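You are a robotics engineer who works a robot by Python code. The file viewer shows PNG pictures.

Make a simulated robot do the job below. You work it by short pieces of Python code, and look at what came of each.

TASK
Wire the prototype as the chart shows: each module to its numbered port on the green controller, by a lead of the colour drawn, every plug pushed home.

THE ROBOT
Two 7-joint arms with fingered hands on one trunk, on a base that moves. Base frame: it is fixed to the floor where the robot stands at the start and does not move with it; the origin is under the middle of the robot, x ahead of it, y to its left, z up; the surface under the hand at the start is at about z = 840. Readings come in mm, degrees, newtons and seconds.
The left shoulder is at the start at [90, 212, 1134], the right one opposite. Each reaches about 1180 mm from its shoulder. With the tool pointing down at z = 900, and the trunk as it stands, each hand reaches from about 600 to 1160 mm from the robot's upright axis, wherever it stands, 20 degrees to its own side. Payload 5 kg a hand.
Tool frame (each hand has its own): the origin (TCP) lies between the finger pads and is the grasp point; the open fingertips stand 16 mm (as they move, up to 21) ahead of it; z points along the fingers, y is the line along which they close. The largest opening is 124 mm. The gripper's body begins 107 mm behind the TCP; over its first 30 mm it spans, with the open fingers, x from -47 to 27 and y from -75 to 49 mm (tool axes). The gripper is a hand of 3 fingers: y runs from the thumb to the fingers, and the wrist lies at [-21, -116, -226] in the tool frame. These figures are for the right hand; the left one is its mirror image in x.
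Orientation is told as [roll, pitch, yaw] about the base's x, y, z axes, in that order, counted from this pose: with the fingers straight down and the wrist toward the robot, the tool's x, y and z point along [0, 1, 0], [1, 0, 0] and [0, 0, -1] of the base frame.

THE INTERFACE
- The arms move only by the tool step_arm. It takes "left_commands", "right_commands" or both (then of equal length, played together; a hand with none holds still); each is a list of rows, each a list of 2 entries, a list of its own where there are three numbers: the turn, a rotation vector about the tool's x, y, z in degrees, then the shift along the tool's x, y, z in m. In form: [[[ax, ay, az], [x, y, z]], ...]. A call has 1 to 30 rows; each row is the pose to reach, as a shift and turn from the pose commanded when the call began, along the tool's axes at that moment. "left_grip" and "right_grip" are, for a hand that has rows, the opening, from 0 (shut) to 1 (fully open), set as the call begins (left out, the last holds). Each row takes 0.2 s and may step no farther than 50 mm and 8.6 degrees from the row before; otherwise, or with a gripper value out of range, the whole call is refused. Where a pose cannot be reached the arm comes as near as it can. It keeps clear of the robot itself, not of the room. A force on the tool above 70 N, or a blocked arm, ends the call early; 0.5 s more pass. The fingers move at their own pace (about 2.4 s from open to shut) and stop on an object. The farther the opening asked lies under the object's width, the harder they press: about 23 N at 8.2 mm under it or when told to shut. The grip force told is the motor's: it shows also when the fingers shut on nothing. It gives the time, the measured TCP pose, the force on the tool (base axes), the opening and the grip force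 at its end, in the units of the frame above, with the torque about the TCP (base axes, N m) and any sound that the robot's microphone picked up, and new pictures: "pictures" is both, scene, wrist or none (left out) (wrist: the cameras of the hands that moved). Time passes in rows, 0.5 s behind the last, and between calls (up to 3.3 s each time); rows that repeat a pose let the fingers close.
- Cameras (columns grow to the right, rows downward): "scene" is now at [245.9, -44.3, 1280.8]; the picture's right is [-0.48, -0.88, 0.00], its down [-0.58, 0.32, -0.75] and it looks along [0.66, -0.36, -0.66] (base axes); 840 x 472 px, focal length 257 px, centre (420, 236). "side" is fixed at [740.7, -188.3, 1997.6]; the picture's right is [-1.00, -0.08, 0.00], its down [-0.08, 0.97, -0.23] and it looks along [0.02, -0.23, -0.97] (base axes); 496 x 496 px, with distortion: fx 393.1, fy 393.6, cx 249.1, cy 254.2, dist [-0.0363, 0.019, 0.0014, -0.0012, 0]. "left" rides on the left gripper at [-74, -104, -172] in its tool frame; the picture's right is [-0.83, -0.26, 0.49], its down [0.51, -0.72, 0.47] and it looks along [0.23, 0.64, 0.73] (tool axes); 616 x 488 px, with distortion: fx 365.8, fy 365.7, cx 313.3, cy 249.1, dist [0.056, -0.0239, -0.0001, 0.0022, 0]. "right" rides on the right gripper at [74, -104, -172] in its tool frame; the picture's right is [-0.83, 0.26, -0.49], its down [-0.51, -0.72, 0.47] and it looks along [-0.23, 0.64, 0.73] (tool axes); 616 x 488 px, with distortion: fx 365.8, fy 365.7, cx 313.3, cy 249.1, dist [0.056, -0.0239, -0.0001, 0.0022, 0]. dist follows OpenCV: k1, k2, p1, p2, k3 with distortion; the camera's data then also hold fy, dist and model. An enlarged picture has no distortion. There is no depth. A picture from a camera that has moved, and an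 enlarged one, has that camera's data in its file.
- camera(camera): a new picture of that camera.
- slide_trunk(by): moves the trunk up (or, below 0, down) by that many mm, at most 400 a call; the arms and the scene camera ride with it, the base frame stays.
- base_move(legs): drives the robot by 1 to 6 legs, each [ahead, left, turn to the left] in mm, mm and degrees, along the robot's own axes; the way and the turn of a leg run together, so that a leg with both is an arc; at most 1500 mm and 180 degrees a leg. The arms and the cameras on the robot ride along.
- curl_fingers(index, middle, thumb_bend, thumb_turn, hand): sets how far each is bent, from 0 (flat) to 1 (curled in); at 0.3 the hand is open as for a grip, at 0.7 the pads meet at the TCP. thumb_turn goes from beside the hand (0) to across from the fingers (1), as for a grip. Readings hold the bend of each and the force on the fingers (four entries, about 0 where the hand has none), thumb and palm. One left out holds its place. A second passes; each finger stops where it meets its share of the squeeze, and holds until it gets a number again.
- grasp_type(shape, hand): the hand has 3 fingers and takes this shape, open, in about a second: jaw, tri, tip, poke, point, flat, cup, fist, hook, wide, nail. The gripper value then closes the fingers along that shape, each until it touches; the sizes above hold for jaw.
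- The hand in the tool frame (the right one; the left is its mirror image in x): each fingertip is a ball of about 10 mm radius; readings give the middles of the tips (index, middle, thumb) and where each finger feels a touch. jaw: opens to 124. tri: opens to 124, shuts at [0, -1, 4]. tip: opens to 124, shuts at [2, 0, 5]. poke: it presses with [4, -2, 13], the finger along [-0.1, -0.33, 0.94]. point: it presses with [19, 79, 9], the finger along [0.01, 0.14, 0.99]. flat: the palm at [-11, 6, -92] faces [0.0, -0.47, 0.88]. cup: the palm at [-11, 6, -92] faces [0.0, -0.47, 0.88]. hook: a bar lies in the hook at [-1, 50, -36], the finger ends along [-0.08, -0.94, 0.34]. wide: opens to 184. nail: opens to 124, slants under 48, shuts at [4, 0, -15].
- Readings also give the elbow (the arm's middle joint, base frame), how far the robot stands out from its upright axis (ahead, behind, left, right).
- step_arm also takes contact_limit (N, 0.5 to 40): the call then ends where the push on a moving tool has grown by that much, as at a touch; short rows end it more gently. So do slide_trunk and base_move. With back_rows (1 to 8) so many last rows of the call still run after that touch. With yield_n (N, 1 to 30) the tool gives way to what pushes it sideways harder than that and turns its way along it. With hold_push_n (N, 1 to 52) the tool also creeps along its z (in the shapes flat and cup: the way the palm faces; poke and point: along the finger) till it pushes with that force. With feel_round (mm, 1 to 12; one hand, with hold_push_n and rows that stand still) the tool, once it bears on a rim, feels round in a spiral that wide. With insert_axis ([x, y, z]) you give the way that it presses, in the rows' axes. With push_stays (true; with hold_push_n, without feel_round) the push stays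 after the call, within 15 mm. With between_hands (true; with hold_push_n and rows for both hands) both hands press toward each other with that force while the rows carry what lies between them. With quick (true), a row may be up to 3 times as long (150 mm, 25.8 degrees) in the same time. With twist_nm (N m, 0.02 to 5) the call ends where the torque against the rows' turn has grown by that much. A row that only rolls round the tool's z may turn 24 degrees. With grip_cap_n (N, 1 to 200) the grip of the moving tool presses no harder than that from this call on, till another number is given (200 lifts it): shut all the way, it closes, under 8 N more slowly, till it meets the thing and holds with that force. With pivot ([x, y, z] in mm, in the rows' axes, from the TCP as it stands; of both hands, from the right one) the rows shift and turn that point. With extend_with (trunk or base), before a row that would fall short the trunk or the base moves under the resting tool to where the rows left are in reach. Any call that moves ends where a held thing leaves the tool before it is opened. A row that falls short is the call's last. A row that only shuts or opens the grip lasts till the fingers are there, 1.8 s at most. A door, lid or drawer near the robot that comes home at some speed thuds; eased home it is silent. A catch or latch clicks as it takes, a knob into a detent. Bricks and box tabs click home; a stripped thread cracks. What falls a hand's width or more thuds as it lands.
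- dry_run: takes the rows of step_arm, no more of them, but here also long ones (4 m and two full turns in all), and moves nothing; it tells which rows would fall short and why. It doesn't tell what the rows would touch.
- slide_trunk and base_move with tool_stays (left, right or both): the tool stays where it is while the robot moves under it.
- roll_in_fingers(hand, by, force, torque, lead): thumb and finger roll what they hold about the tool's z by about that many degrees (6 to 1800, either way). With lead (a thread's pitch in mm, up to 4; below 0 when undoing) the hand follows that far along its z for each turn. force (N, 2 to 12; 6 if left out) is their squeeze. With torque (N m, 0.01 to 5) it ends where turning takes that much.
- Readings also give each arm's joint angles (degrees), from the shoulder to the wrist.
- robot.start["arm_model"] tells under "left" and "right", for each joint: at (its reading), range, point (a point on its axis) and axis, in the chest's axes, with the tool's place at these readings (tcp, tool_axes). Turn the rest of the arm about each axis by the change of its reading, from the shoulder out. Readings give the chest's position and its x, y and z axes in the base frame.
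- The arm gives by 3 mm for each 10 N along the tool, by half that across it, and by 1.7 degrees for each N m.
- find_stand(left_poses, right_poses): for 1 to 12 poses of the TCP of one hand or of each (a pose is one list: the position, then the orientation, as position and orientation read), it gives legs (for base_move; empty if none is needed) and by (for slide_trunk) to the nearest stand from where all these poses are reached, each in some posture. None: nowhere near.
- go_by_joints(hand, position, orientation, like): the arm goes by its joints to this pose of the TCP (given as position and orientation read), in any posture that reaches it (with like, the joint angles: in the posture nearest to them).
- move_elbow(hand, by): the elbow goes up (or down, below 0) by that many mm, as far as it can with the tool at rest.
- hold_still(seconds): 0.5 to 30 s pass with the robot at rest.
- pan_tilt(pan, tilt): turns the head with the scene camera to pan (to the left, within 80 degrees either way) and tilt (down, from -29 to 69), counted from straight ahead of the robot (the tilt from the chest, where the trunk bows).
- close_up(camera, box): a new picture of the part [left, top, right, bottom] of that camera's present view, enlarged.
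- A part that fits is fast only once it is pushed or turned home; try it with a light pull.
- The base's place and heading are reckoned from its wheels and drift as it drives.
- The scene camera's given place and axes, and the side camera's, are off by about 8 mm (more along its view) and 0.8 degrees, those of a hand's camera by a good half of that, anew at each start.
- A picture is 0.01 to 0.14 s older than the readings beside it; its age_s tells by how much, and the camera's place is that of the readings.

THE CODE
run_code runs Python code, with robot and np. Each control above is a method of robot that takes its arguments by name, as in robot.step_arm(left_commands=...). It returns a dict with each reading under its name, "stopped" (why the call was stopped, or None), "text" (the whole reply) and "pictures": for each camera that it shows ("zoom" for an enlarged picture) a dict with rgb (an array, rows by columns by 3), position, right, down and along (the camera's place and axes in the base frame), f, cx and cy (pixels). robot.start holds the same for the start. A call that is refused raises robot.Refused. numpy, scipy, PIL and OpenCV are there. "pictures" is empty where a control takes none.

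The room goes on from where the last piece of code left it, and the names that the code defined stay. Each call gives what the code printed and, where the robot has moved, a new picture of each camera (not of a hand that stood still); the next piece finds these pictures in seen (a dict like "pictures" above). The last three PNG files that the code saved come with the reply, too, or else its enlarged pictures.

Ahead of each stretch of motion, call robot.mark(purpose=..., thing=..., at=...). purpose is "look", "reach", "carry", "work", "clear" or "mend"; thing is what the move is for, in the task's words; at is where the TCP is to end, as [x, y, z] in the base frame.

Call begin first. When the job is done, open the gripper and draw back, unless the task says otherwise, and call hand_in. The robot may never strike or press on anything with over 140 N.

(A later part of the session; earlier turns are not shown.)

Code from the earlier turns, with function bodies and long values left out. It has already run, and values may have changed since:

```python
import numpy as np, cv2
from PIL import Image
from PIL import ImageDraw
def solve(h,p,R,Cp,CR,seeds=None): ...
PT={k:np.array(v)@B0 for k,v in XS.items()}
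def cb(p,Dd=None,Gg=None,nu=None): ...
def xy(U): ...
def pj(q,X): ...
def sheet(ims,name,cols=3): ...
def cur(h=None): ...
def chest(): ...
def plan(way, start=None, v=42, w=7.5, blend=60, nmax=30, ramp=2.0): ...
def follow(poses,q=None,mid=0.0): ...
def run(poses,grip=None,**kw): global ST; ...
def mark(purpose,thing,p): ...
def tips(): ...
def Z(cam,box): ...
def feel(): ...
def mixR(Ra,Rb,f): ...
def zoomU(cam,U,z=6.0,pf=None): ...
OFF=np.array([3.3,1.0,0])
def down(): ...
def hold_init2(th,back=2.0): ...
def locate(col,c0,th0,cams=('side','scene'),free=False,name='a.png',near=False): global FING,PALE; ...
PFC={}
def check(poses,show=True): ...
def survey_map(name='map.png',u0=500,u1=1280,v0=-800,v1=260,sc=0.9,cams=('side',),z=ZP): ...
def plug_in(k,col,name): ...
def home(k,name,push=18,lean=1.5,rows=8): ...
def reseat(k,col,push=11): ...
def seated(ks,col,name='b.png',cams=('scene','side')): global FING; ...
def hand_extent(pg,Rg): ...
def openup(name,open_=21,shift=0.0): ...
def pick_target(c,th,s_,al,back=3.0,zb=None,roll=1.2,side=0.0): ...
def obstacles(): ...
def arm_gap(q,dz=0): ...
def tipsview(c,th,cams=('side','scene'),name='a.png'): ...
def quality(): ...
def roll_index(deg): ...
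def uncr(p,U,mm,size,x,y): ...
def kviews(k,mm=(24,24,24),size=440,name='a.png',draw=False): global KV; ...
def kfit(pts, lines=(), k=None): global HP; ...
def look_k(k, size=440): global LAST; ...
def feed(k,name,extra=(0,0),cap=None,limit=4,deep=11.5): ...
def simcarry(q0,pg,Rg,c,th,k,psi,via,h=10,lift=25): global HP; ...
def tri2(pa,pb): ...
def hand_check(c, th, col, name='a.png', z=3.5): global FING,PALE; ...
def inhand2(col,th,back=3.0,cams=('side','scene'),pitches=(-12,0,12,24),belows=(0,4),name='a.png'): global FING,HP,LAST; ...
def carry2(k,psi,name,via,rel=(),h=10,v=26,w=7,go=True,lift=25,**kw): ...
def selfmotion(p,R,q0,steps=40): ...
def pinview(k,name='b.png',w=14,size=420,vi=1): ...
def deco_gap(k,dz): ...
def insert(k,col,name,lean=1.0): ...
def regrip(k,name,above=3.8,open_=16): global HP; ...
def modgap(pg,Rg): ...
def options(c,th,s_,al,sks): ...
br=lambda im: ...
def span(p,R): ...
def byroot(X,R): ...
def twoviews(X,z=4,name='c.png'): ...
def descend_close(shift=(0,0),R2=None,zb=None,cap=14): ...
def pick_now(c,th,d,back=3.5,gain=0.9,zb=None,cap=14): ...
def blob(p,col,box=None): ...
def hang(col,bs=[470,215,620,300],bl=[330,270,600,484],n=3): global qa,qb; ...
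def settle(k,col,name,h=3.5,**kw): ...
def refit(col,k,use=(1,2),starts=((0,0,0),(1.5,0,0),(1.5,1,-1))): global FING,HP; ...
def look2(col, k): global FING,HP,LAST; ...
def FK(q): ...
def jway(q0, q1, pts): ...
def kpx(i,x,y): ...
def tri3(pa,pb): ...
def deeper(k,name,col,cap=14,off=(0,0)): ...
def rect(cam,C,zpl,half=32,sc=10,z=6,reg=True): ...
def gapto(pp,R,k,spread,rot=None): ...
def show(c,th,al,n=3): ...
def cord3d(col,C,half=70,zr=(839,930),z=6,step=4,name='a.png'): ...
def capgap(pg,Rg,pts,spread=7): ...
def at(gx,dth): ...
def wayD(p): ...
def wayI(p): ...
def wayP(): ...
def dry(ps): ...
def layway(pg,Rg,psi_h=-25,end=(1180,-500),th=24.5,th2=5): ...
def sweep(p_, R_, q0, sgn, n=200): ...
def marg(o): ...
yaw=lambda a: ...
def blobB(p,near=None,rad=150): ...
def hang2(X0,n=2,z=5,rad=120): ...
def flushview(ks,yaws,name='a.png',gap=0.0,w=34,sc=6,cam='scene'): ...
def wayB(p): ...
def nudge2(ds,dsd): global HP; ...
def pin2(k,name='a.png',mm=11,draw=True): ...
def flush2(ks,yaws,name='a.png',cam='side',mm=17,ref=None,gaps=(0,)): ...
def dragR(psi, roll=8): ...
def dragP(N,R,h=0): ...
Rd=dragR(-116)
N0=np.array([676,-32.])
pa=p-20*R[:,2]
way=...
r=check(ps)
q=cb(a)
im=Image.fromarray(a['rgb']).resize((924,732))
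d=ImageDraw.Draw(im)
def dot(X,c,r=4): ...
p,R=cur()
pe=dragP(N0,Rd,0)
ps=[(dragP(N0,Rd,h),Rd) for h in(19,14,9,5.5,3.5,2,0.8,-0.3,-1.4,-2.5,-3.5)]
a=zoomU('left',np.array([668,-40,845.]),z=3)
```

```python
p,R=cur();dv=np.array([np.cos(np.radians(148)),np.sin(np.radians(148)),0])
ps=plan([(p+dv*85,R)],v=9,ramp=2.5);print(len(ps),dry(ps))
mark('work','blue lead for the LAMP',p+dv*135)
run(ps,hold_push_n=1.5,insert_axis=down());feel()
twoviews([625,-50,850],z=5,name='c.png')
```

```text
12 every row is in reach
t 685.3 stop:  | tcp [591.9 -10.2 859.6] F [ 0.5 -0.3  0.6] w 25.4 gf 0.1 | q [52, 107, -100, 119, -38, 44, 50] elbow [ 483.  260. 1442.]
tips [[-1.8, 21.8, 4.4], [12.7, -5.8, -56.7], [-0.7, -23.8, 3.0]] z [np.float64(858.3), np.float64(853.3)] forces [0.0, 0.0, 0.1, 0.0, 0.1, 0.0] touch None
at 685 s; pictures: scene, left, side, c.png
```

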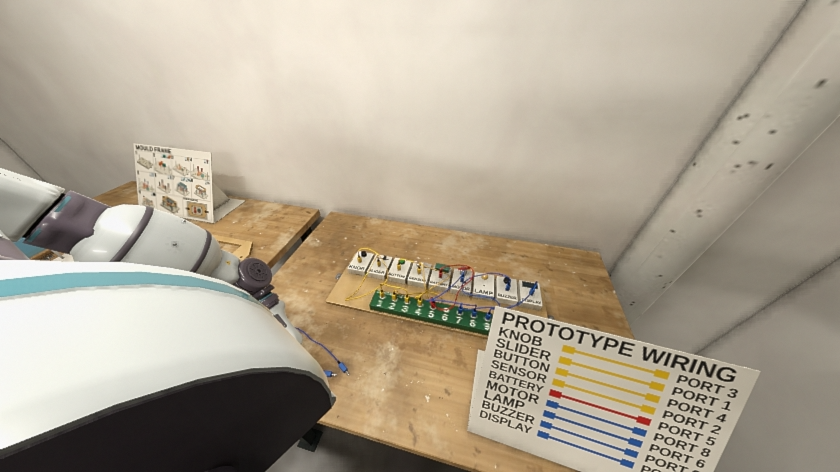

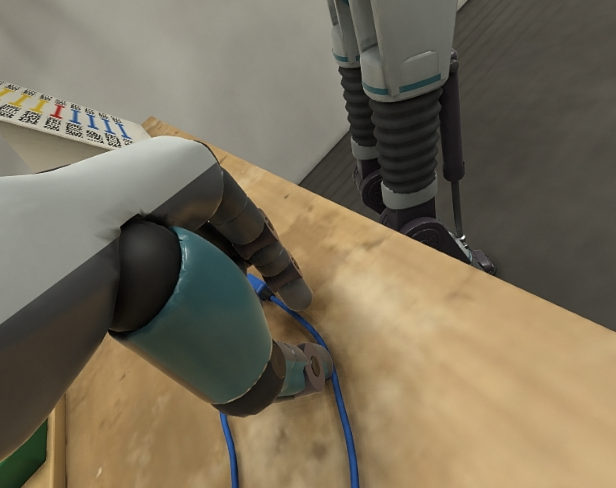

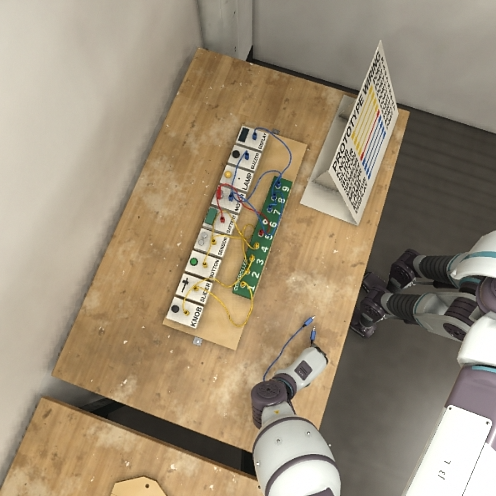

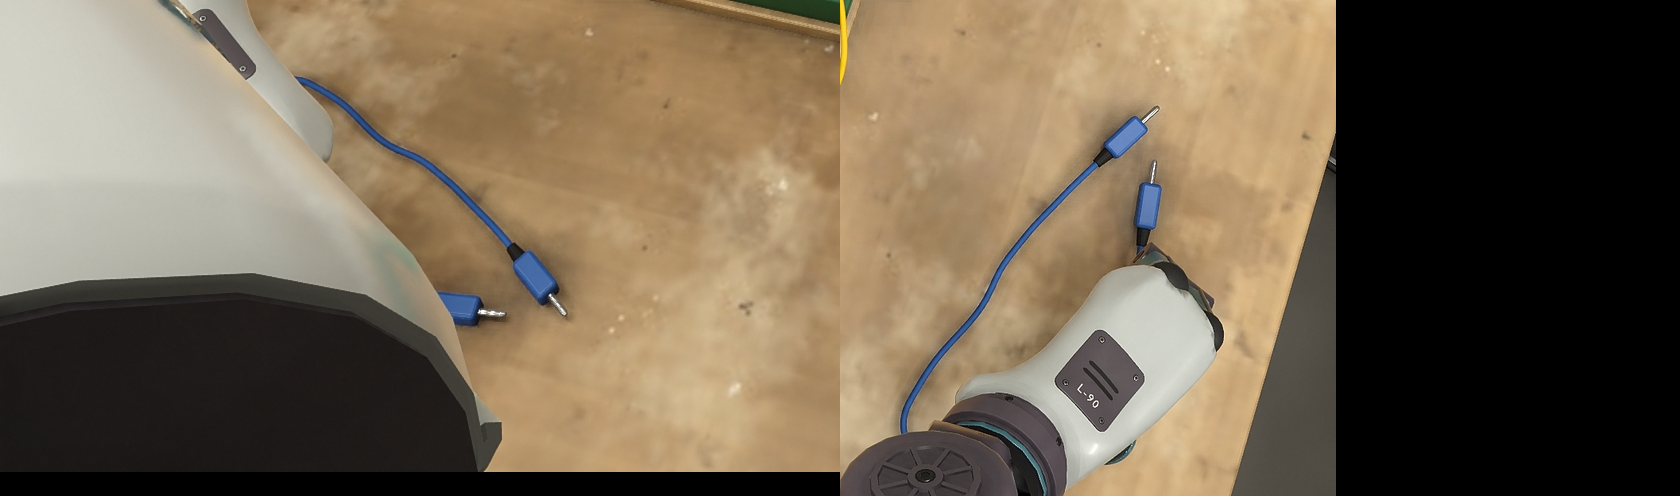

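```python
im=rect('side',np.array([620,-60.]),847,half=90,sc=4,z=5,reg=False);im.save('a.png')
c2,th2=locate('B',np.array([602,-72,845.]),-76,cams=('side',),name='b.png')
```

```text
plug at [598.4 -83.8 845. ] th -83.2 change [ -3.6 -11.8  -0.   -7.2  -1.5  -0.7]
at 685 s; pictures: a.png, b.png
```

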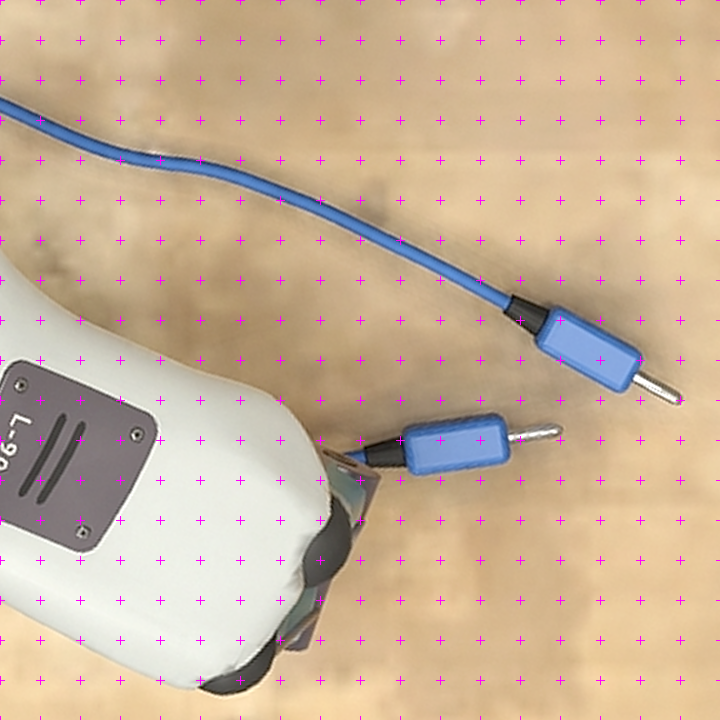

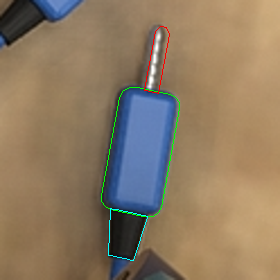

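```python
p,R=cur();dv=np.array([np.cos(np.radians(135)),np.sin(np.radians(135)),0])
ps=plan([(p+dv*58,R)],v=9,ramp=2.0);print(len(ps),dry(ps))
mark('work','blue lead for the LAMP',p+dv*58)
run(ps,hold_push_n=1.5,insert_axis=down());feel()
im=rect('side',np.array([610,-40.]),847,half=90,sc=4,z=5,reg=False);im.save('a.png')
```

```text
9 every row is in reach
t 687.6 stop:  | tcp [549.5  28.6 861.3] F [ 1.  -0.7  3.2] w 24.3 gf 0.0 | q [51, 110, -105, 119, -34, 44, 41] elbow [ 464.  260. 1465.]
tips [[-1.8, 21.8, 4.4], [12.7, -5.8, -56.7], [-0.3, -22.5, 3.0]] z [np.float64(860.0), np.float64(855.2)] forces [0.0, 0.1, 0.0, 0.0, 0.0, 0.0] touch None
at 688 s; pictures: scene, left, side, a.png
```

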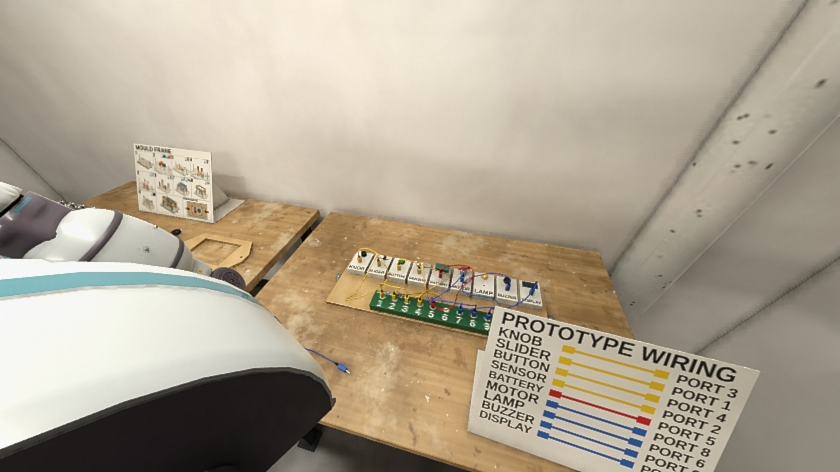

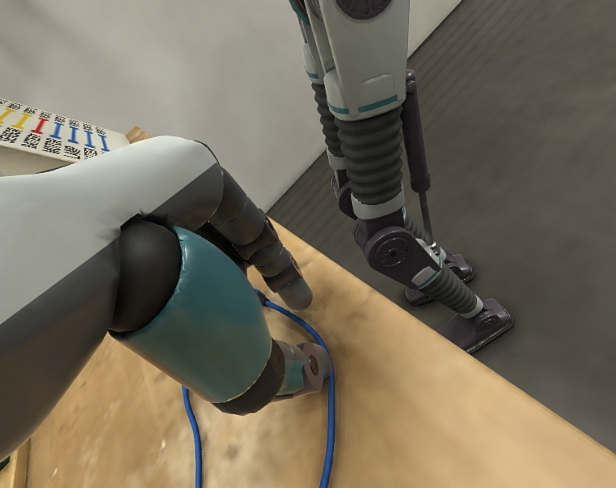

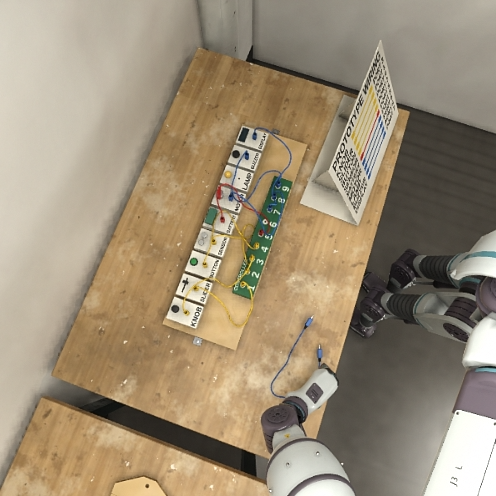

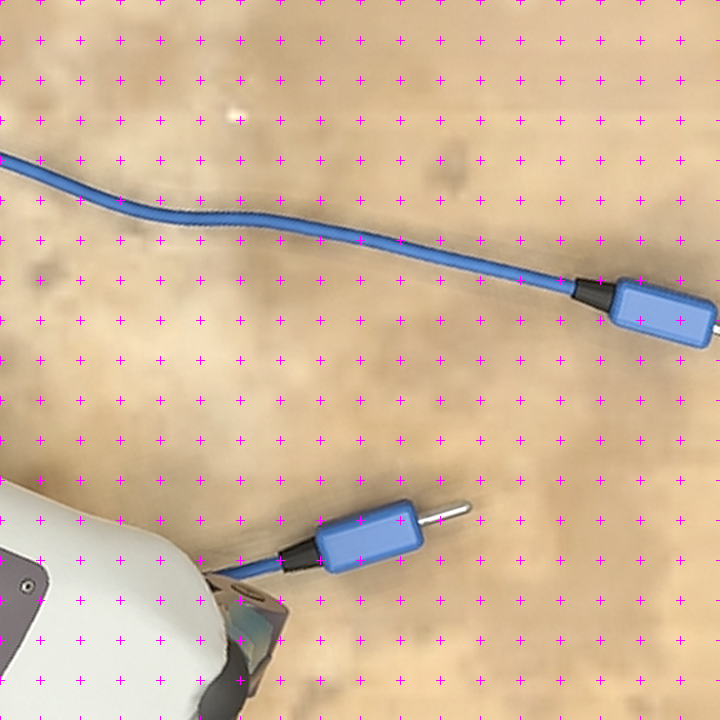

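```python
c2,th2=locate('B',np.array([566,-42.5,845.]),-73,cams=('side',),name='b.png')
options(c2,th2,1,57,[0,10,18,25])
p,R=cur()
for sk in(0,10,18,25):
    pg,Rg=pick_target(c2,th2+sk,1,57,back=4.5,roll=0.5)
    ps=plan([(p+[3,-3,30],R),((p+pg)/2+[0,0,48],mixR(R,Rg,0.6)),(pg+[0,0,28],Rg)],v=20,w=7,blend=30);print(sk);check(ps+[(pg,Rg)])
```

```text
plug at [565.4 -42.  845. ] th -73.7 change [-0.6  0.5 -0.  -0.7 -2.3 -0.9]
0 module gap 237 cam [607. 170. 880.] [(18, [408.0, 18.0, 605.0], [-48, 38, 37, 110, -63, 97, 1], [217.0, 208.0, 1150.0], 323)]
10 module gap 245 cam [570. 174. 880.] [(15, [399.0, 18.0, 642.0], [-51, 34, 39, 112, -61, 90, 3], [181.0, 198.0, 1158.0], 351)]
18 module gap 252 cam [539. 173. 880.] [(15, [391.0, 18.0, 673.0], [-42, 19, 46, 113, -69, 100, 11], [130.0, 108.0, 1073.0], 372)]
25 module gap 258 cam [513. 169. 880.] [(18, [383.0, 18.0, 700.0], [-42, 15, 48, 115, -70, 97, 14], [106.0, 82.0, 1067.0], 388)]
0
15 rows; model ok True margin 16 arm clr(chart,table,wall) [421.  91. 599.] hand clr [409.  17. 599.] end q [  76.  105. -131.  110.  -24.   63.  -34.] elbow [ 461.  272. 1384.]
dry: every row is in reach
10
14 rows; model ok True margin 9 arm clr(chart,table,wall) [421.  91. 598.] hand clr [400.  17. 599.] end q [  84.  110. -138.  111.  -20.   59.  -33.] elbow [ 415.  280. 1381.]
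dry: every row is in reach
18
13 rows; model ok True margin 4 arm clr(chart,table,wall) [421.  91. 598.] hand clr [392.  17. 599.] end q [  89.  115. -143.  113.  -19.   56.  -31.] elbow [ 369.  283. 1373.]
dry: every row is in reach
25
13 rows; model ok True margin 1 arm clr(chart,table,wall) [421.  91. 598.] hand clr [385.  17. 599.] end q [  93.  121. -146.  115.  -19.   53.  -29.] elbow [ 324.  282. 1363.]
dry: every row is in reach
at 688 s; pictures: scene, side, b.png
```

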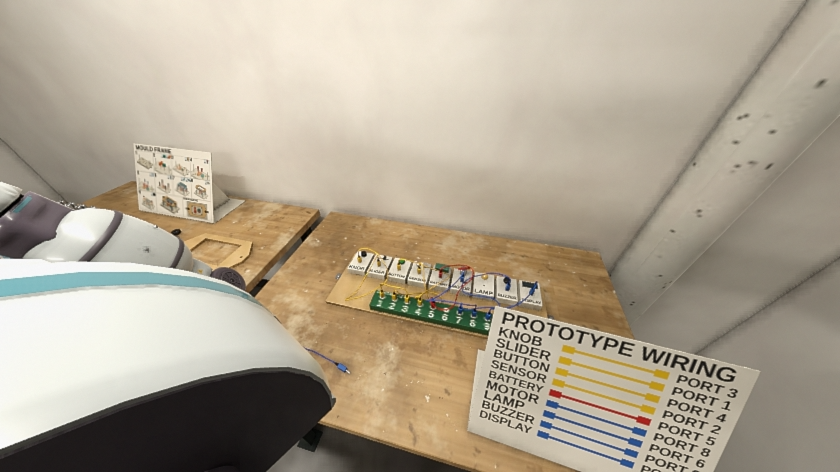

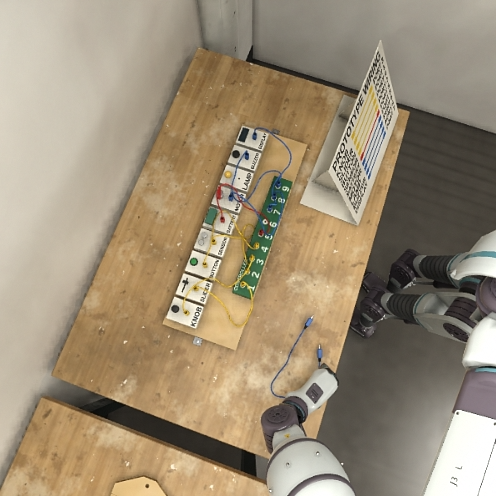

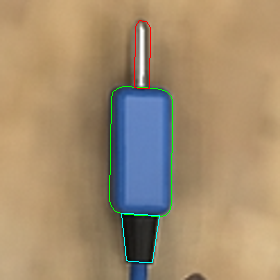

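```python
p,R=cur();pg,Rg=pick_target(c2,th2,1,57,back=5,roll=0.5)
ps=plan([(p+[2,-2,26],R),((p+pg)/2+[0,0,44],mixR(R,Rg,0.6)),(pg+[0,0,28],Rg)],v=20,w=7,blend=30,ramp=2.5);r=check(ps)
# look ahead: lift, travel and lay
Rat=lambda th:yaw(th-th2)@Rg
o=follow(ps+[(pg,Rg)])
way=[(pg+[0,0,50],Rg),(np.array([680,110,1000.]),Rat(-62)),(np.array([900,170,1150.]),Rat(-45)),(np.array([1100,140,1295.]),Rat(-30)),(np.array([1185,-60,1305.]),Rat(-36)),(np.array([1196,-300,1302.]),Rat(-48))]
ps2=plan(way,start=(pg,Rg),v=40);o2=follow(ps2,q=o[-1][4]);print(all(a[0] for a in o2),marg(o2))
for i in range(0,len(ps2),3):print(ps2[i][0].round(0),np.degrees(o2[i][4]).round(0),o2[i][5].round(0),o2[i][2].round(0))
if 'every row is in reach' in r['text']:
    mark('reach','blue plug for port 6',pg);run(ps);feel()
c2,th2=locate('B',c2,th2,cams=('side',),name='b.png',near=True)
```

```text
14 rows; model ok True margin 20 arm clr(chart,table,wall) [421. 119. 599.] hand clr [410.  43. 599.] end q [  75.  109. -127.  112.  -26.   65.  -31.] elbow [ 437.  276. 1400.]
dry: every row is in reach
True [79, 30, 19, 31, 122, 25, 124]
Traceback (most recent call last):
  File "code328", line 8, in <module>
    for i in range(0,len(ps2),3):print(ps2[i][0].round(0),np.degrees(o2[i][4]).round(0),o2[i][5].round(0),o2[i][2].round(0))
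                                                                                                          ^^^^^^^^^^^^^^
AttributeError: 'tuple' object has no attribute 'round'. Did you mean: 'count'?
at 688 s; pictures: scene, side
```

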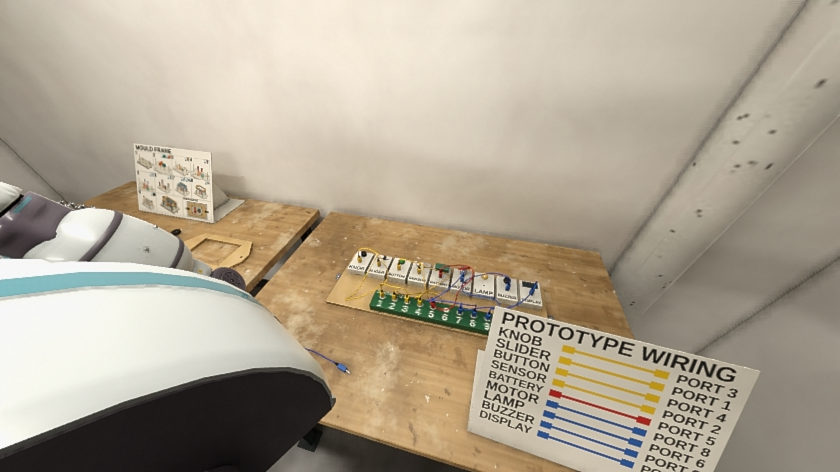

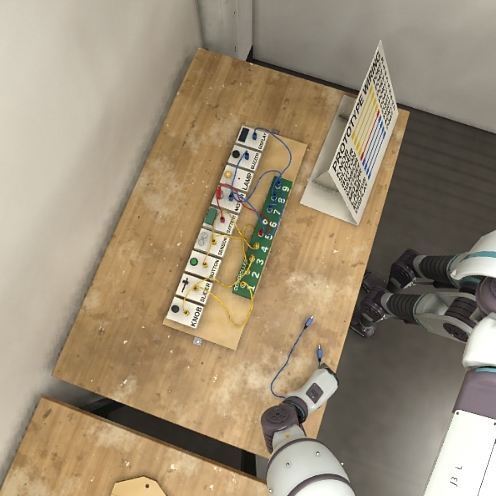

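```python
for i in range(0,len(ps2),3):print(ps2[i][0].round(0),np.degrees(o2[i][4]).round(0),o2[i][5].round(0),np.round(o2[i][2]))
mark('reach','blue plug for port 6',pg);run(ps);feel()
c2,th2=locate('B',c2,th2,cams=('side',),name='b.png',near=True)
```

```text
[559. -36. 876.] [  75.  108. -128.  112.  -25.   65.  -32.] [ 442.  275. 1396.] [421. 112. 604.]
[618.  35. 951.] [  75.  116. -117.  107.  -23.   77.  -25.] [ 388.  279. 1426.] [421. 187. 566.]
[ 696.  114. 1011.] [  76.  117. -109.   95.  -18.   87.  -19.] [ 383.  278. 1429.] [421. 246. 515.]
[ 798.  142. 1080.] [ 77. 114. -99.  87. -13.  89.  -7.] [ 408.  277. 1423.] [421. 316. 443.]
[ 901.  167. 1151.] [ 78. 108. -89.  76. -12.  90.   6.] [ 452.  272. 1410.] [421. 387. 370.]
[1003.  155. 1225.] [ 79. 101. -76.  68. -16.  87.  20.] [ 507.  260. 1394.] [421. 452. 296.]
[1103.  127. 1294.] [ 83.  91. -64.  59. -28.  85.  35.] [ 584.  228. 1371.] [421. 459. 220.]
[1154.   12. 1301.] [ 86.  82. -62.  62. -34.  80.  41.] [ 640.  194. 1356.] [421. 448. 157.]
[1187. -110. 1304.] [ 88.  74. -62.  63. -38.  77.  45.] [ 694.  148. 1345.] [416. 437. 107.]
[1193. -237. 1303.] [ 90.  66. -63.  65. -40.  75.  47.] [ 739.   98. 1337.] [404. 426.  78.]
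t 691.0 stop:  | tcp [559.1 -36.4 881.2] F [0.1 0.1 0.1] w 23.7 gf 0.2 | q [74, 108, -126, 112, -25, 65, -31] elbow [ 440.  272. 1403.]
tips [[-1.8, 21.8, 4.4], [13.7, -3.7, -57.3], [-0.1, -22.0, 3.1]] z [np.float64(879.1), np.float64(877.6)] forces [0.0, 0.0, 0.0, 0.0, 0.1, 0.1] touch None
plug at [556.7 -49.8 845. ] th -92.1 change [ -8.7  -7.8   0.  -18.4  -0.6  -0.6]
at 691 s; pictures: scene, left, side, b.png
```

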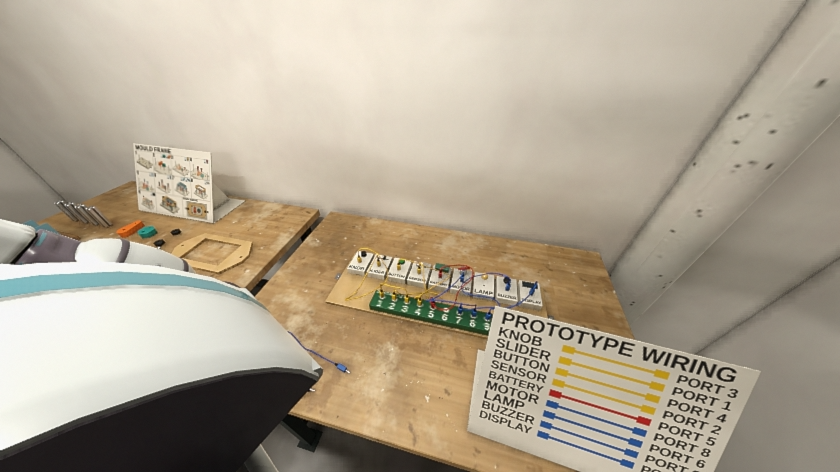

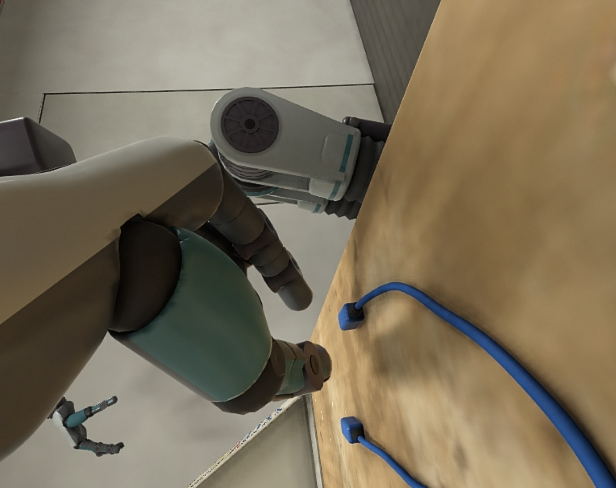

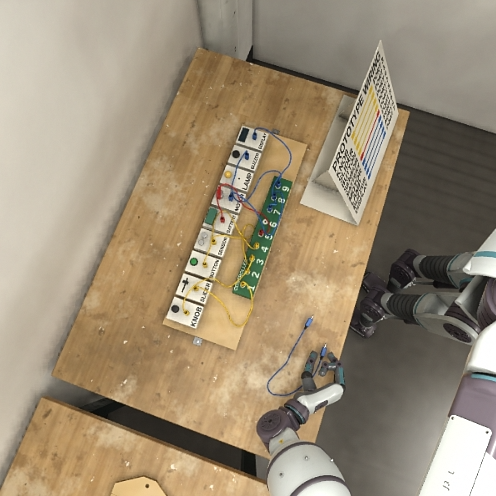

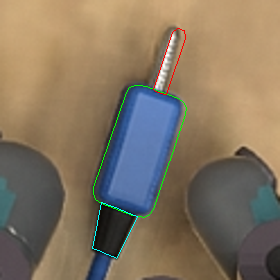

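```python
p,R=cur()
for sk in(0,6,12):
    pg,Rg=pick_target(c2,th2+sk,1,57,back=5,roll=0.5)
    ps=plan([(pg+[0,0,24],Rg)],v=8,w=5,blend=0);print(sk,(pg+Rg@[-74,-104,-172]).round());check(ps+[(pg,Rg)])
im=rect('side',np.array([610,30.]),843,half=130,sc=3,z=4,reg=False);im.save('a.png')
```

```text
0 [664. 138. 879.]
7 rows; model ok True margin 21 arm clr(chart,table,wall) [420.  91. 548.] hand clr [413.  17. 548.] end q [  73.  100. -123.  109.  -36.   71.  -31.] elbow [ 505.  261. 1371.]
dry: every row is in reach
6 [643. 149. 879.]
6 rows; model ok True margin 21 arm clr(chart,table,wall) [420.  91. 568.] hand clr [412.  17. 568.] end q [  73.  102. -125.  109.  -32.   68.  -32.] elbow [ 492.  265. 1376.]
dry: every row is in reach
12 [622. 157. 879.]
4 rows; model ok True margin 19 arm clr(chart,table,wall) [420.  91. 589.] hand clr [409.  17. 589.] end q [  74.  103. -128.  110.  -28.   65.  -34.] elbow [ 478.  269. 1381.]
dry: every row is in reach
at 691 s; pictures: scene, side, a.png
```

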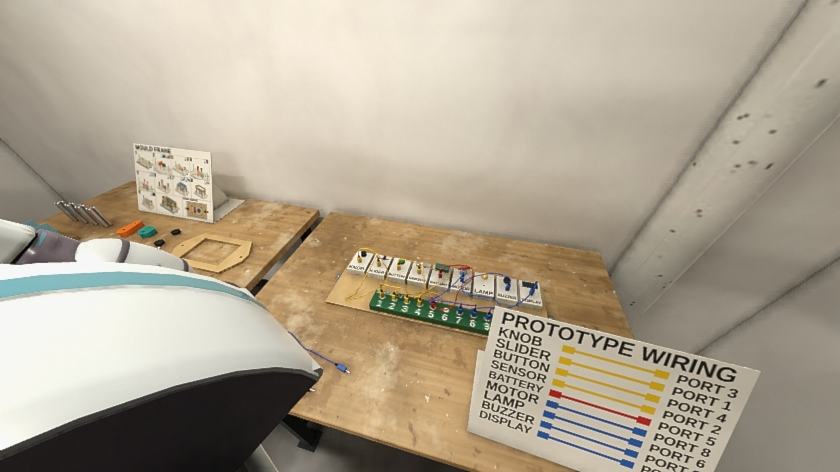

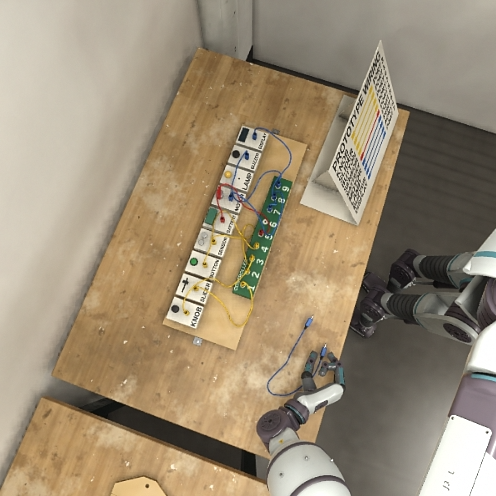

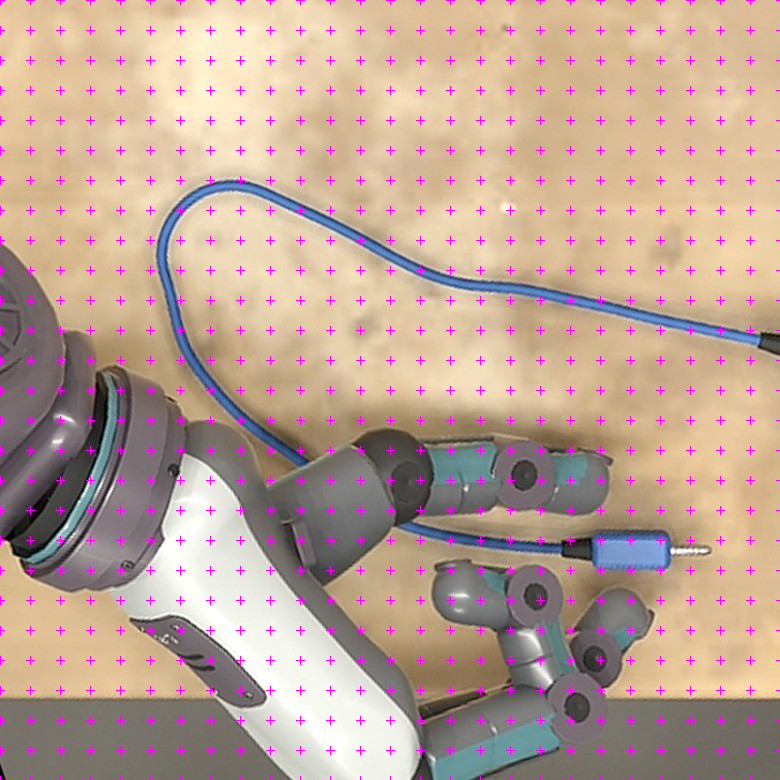

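```python
pg,Rg=pick_target(c2,th2,1,57,back=5,roll=0.5)
ps=plan([(pg+[0,0,19],Rg)],v=8,w=6,blend=0);mark('reach','blue plug for port 6',pg);run(ps);feel()
c2,th2=locate('B',c2,th2,cams=('side',),name='c.png',near=True)
d0=tipsview(c2,th2,cams=('side',),name='b.png');d=hand_check(c2,th2,'B')
```

```text
t 692.7 stop:  | tcp [553.9 -40.  873.4] F [-0.   0.5  0.6] w 23.7 gf 0.1 | q [72, 102, -121, 111, -37, 72, -30] elbow [ 488.  264. 1384.]
tips [[-1.8, 21.8, 4.4], [13.7, -3.7, -57.3], [-0.1, -22.0, 3.1]] z [np.float64(871.2), np.float64(869.9)] forces [0.0, 0.1, 0.0, 0.0, 0.0, 0.0] touch None
plug at [557.1 -49.9 845. ] th -91.5 change [ 0.4 -0.  -0.   0.6 -2.1 -0.3]
by reading (along, across, up) [-8.3  0.5 25. ]
pinch from plug centre (along, across, up) [-5.  -3.8 24.3] | view shift [-1.1 -2.   3.4] | by reading [-8.3  0.5 25. ]
at 693 s; pictures: scene, left, side, c.png, b.png, a.png
```

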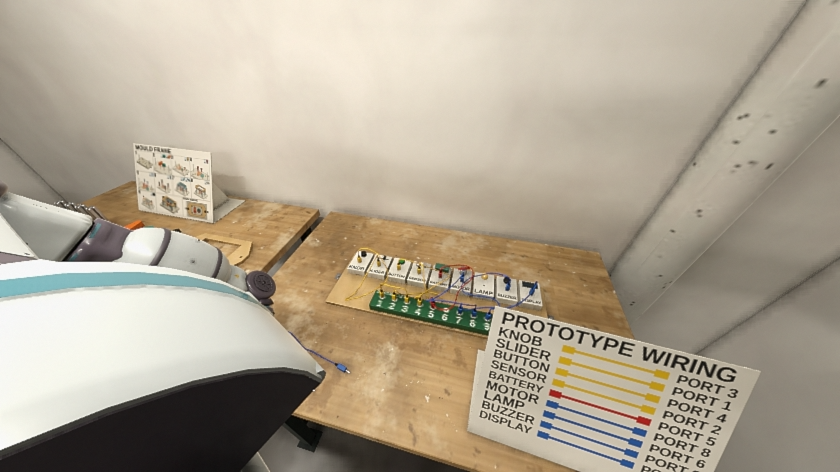

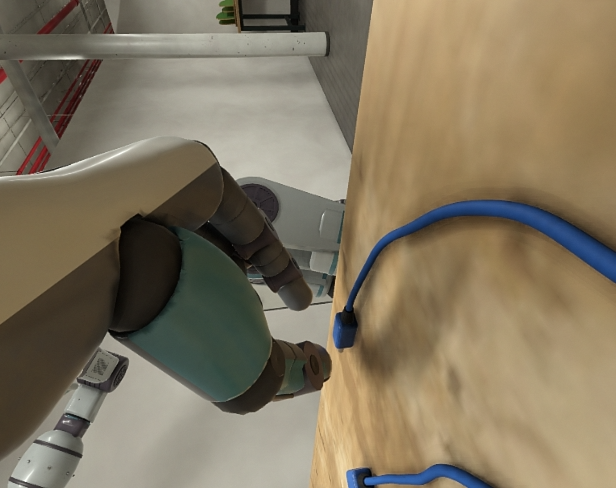

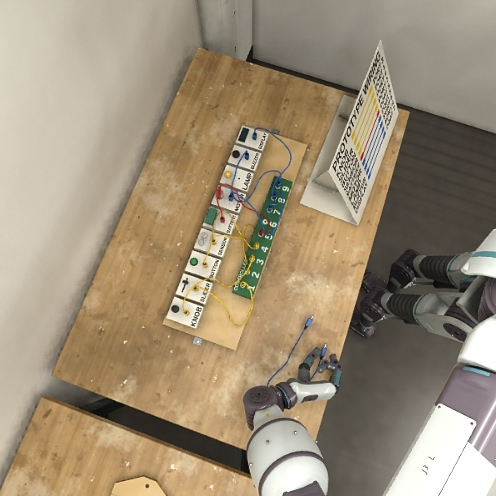

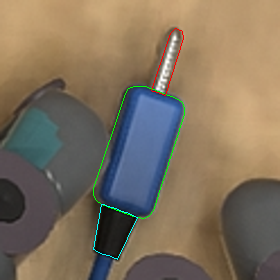

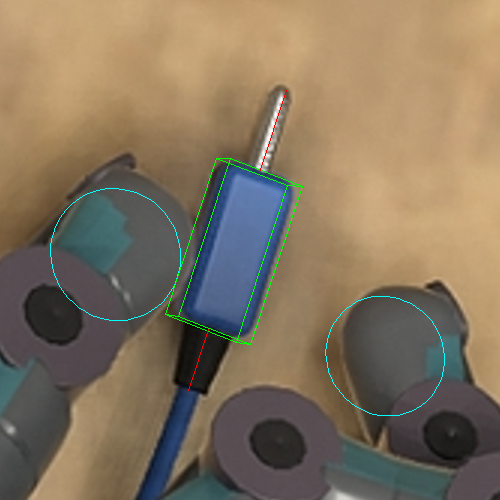

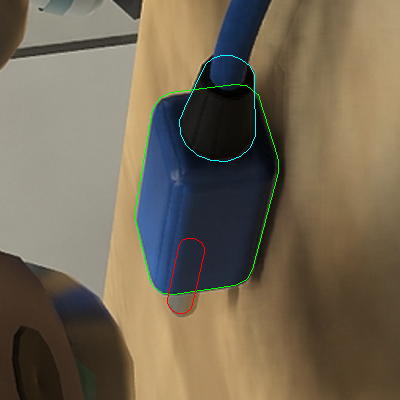

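```python
ok=pick_now(c2,th2,np.array([-5.4,-3.3,24.]),back=5.3,cap=14)
HP=hold_init2(th2,5.0)
```

```text
t 695.1 stop: stopped in row 10 (left hand): the force on the tool changed by as much as  | tcp [557.2 -41.7 853.5] F [ 0.5 -0.7  1.3] w 25.0 gf 0.1 | q [71, 100, -122, 108, -35, 71, -32] elbow [ 510.  262. 1375.]
tips [[-1.8, 21.8, 4.4], [13.7, -3.7, -57.3], [1.3, -23.0, 2.2]] z [np.float64(851.3), np.float64(851.6)] forces [0.0, 0.1, 0.1, 0.1, 1.4, 0.0] touch [None, None, [-4.5, -27.4, 16.2]]
t 697.3 stop:  | tcp [557.1 -41.5 853.3] F [-0.2  0.   3.4] w 5.2 gf 13.4 | q [71, 99, -122, 108, -35, 71, -32] elbow [ 507.  261. 1372.]
tips [[-3.3, 11.7, 5.1], [11.7, -2.8, -70.6], [0.6, -14.7, 4.5]] z [np.float64(848.7), np.float64(850.2)] forces [11.8, 0.1, 0.1, 0.1, 9.5, 0.0] touch [[-2.9, 7.2, 8.0], None, [-0.7, -7.3, 4.1]]
held True
touches below the pinch line [ 1.9 -0.1] pinch height 849.4
at 697 s; pictures: scene, left, side, a.png
```

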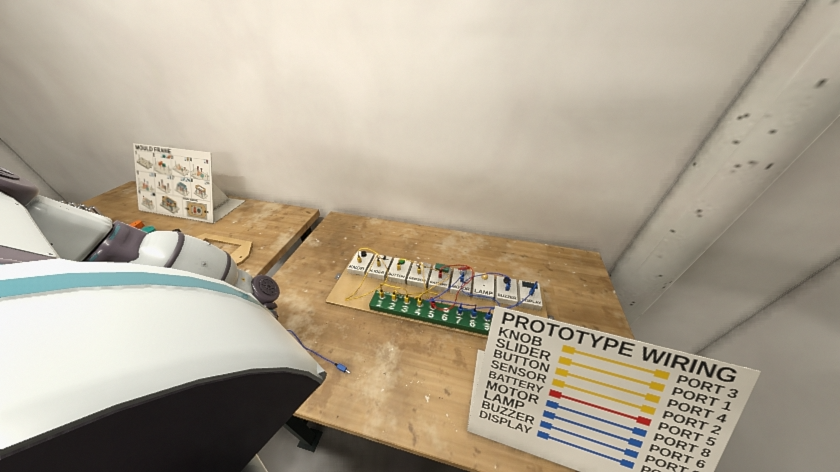

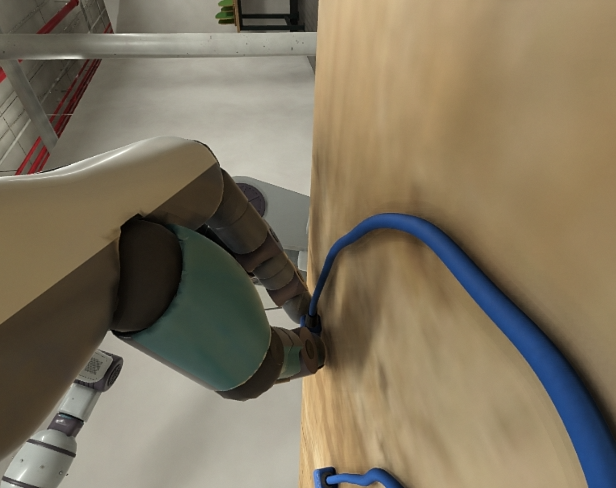

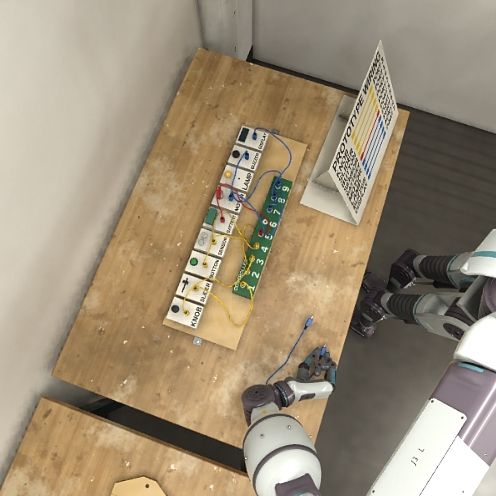

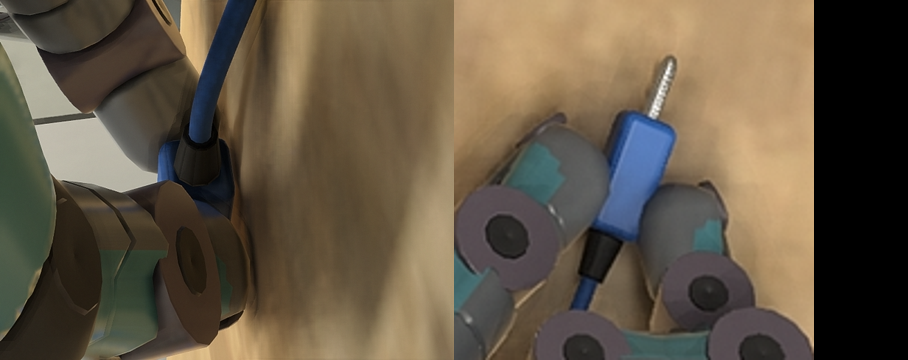

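```python
Cp,CR=chest()
for (u,v) in((1140,-400),(1135,-450),(1120,-490),(1105,-520),(1090,-540)):
    row=[]
    for t in(-25,-32,-40,-48,-56,-64,-72):
        pg_,Rg_=pick_target(np.array([u,v,845.]),t,1,57,back=4.5,roll=0.5)
        S=solve('left',pg_,Rg_,Cp,CR,seeds=[np.radians([75,40,-80,60,-40,75,40])])
        row.append((t,modgap(pg_,Rg_),(round(S[0][0]),arm_gap(S[0][1])[0]) if S else None))
    print((u,v),round(np.hypot(u-836,v+351)),round(np.degrees(np.arctan2(v+351,u-836))),row)
```

```text
(1140, -400) 308 -9 [(-25, -24, (66, 27)), (-32, -9, (71, 31)), (-40, 19, (65, 39)), (-48, 31, (58, 53)), (-56, 37, (49, 70)), (-64, 44, (36, 82)), (-72, 48, (19, 99))]
(1135, -450) 315 -18 [(-25, -24, (66, 24)), (-32, -14, (70, 31)), (-40, 14, (66, 37)), (-48, 27, (59, 49)), (-56, 32, (50, 63)), (-64, 39, (39, 80)), (-72, 43, (23, 99))]
(1120, -490) 316 -26 [(-25, -29, (64, 24)), (-32, -24, (68, 26)), (-40, -1, (68, 31)), (-48, 16, (62, 42)), (-56, 21, (54, 58)), (-64, 24, (44, 73)), (-72, 28, (31, 88))]
(1105, -520) 318 -32 [(-25, -24, (62, 19)), (-32, -24, (66, 25)), (-40, -16, (69, 27)), (-48, 6, (64, 35)), (-56, 7, (57, 49)), (-64, 10, (48, 64)), (-72, 14, (36, 81))]
(1090, -540) 317 -37 [(-25, -24, (60, 19)), (-32, -24, (64, 19)), (-40, -24, (68, 27)), (-48, -6, (66, 33)), (-56, -5, (60, 45)), (-64, -3, (51, 59)), (-72, 1, (39, 71))]
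at 697 s; pictures: none, as the robot has not moved
```

```python
p,R=cur();RG=R.copy();TH0=th2
Rat=lambda th:yaw(th-TH0)@RG
way=[(p+[0,0,45],R),(np.array([640,75,1020.]),Rat(-75)),(np.array([790,190,1230.]),Rat(-50)),(np.array([950,190,1305.]),Rat(-35)),(np.array([1135,140,1305.]),Rat(-30))]
ps=plan(way,v=36,w=6,blend=90,ramp=4.5);r=check(ps);o=follow(ps);print(marg(o))
for i in range(0,len(ps),3):print(ps[i][0].round(0),np.degrees(o[i][4]).round(0),o[i][5].round(0))
if 'every row is in reach' in r['text'] and len(ps)<=30:
    mark('carry','blue plug for port 6',PT[6]+[0,0,25]);run(ps);feel()
```

```text
29 rows; model ok True margin 16 arm clr(chart,table,wall) [421.  93. 188.] hand clr [416.  19. 148.] end q [ 74.  83. -44.  48. -39.  92.  38.] elbow [ 632.  199. 1350.]
dry: every row is in reach
[95, 25, 25, 32, 125, 16, 134]
[557. -42. 857.] [  71.  100. -122.  109.  -35.   71.  -31.] [ 506.  261. 1373.]
[567. -28. 911.] [  72.  107. -117.  112.  -36.   76.  -27.] [ 459.  272. 1401.]
[614.  38. 981.] [  74.  115. -110.  107.  -31.   86.  -23.] [ 400.  277. 1430.]
[ 665.   94. 1055.] [  75.  119. -102.  101.  -24.   93.  -17.] [ 367.  276. 1447.]
[ 722.  138. 1135.] [ 75. 121. -94.  94. -17.  97.  -8.] [ 355.  275. 1457.]
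[ 780.  180. 1214.] [ 74. 121. -85.  86. -12.  99.   3.] [ 361.  273. 1464.]
[ 871.  190. 1268.] [ 72. 116. -75.  79. -10.  94.  14.] [ 405.  272. 1458.]
[ 970.  184. 1304.] [ 69. 108. -64.  70. -13.  89.  24.] [ 470.  265. 1438.]
[1074.  157. 1305.] [ 68.  94. -50.  58. -25.  89.  33.] [ 565.  237. 1385.]
[1131.  141. 1305.] [ 74.  84. -44.  49. -38.  92.  38.] [ 628.  202. 1352.]
t 703.6 stop:  | tcp [1135.5  137.6 1305. ] F [0.6 0.1 0.1] w 6.0 gf 6.2 | q [73, 83, -41, 48, -40, 93, 38] elbow [ 634.  199. 1346.]
tips [[-3.9, 12.3, 5.9], [12.0, -3.5, -71.7], [0.1, -16.7, 4.4]] z [np.float64(1299.5), np.float64(1301.3)] forces [5.9, 0.0, 0.1, 0.0, 5.9, 0.0] touch [[-3.0, 6.0, 5.2], None, [-1.5, -6.0, 3.7]]
at 704 s; pictures: scene, left, side
```

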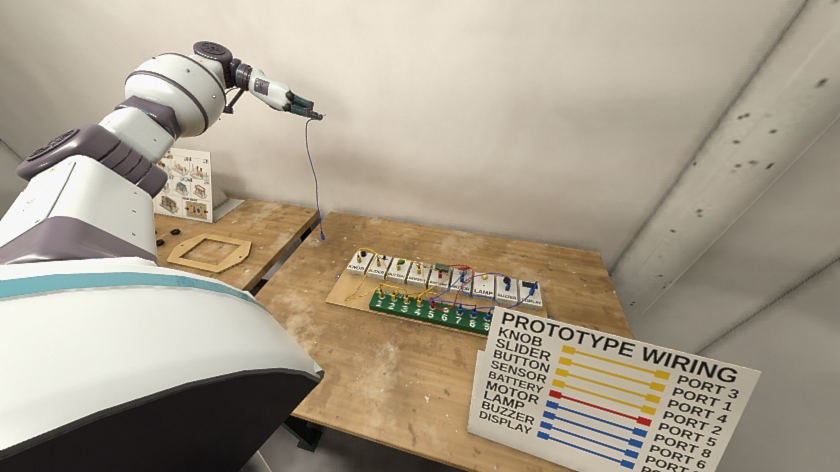

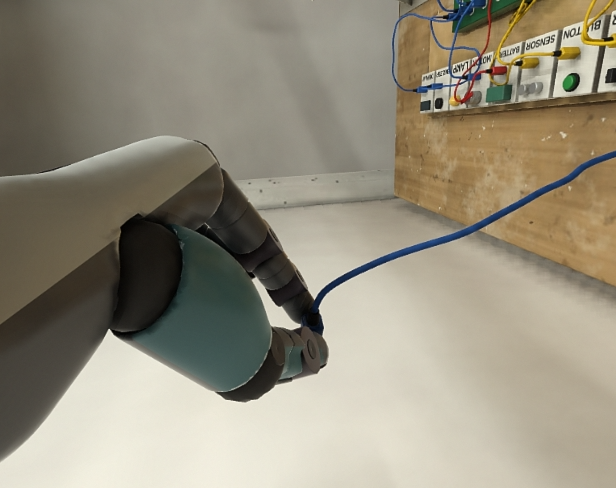

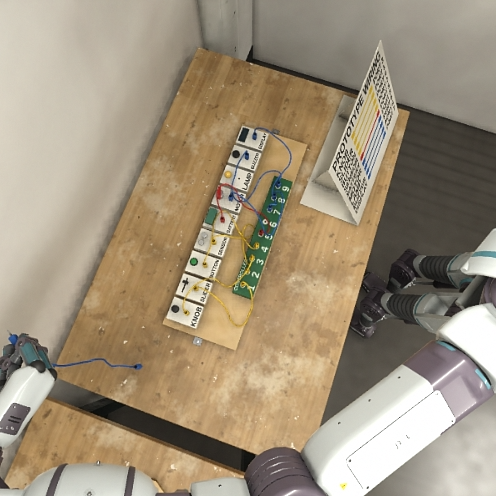

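```python
p,R=cur();H=hang2(p+[-41,26,-404]);quality()
a=Z('left',[255,275,385,378]);b=zoomU('scene',p,z=6)
sheet([Image.fromarray(a['rgb']),Image.fromarray(b['rgb'])],'a.png',2)
```

```text
[1086.  162.  902.] [ 1. -1.  0.  1.] from tcp [ -49.   25. -403.]
[1090.  163.  897.] [ 2. -1.  1.  1.] from tcp [ -46.   25. -408.]
touches below the pinch line [-0.2 -0.6] pinch height 1300.4
at 709 s; pictures: c.png, a.png
```

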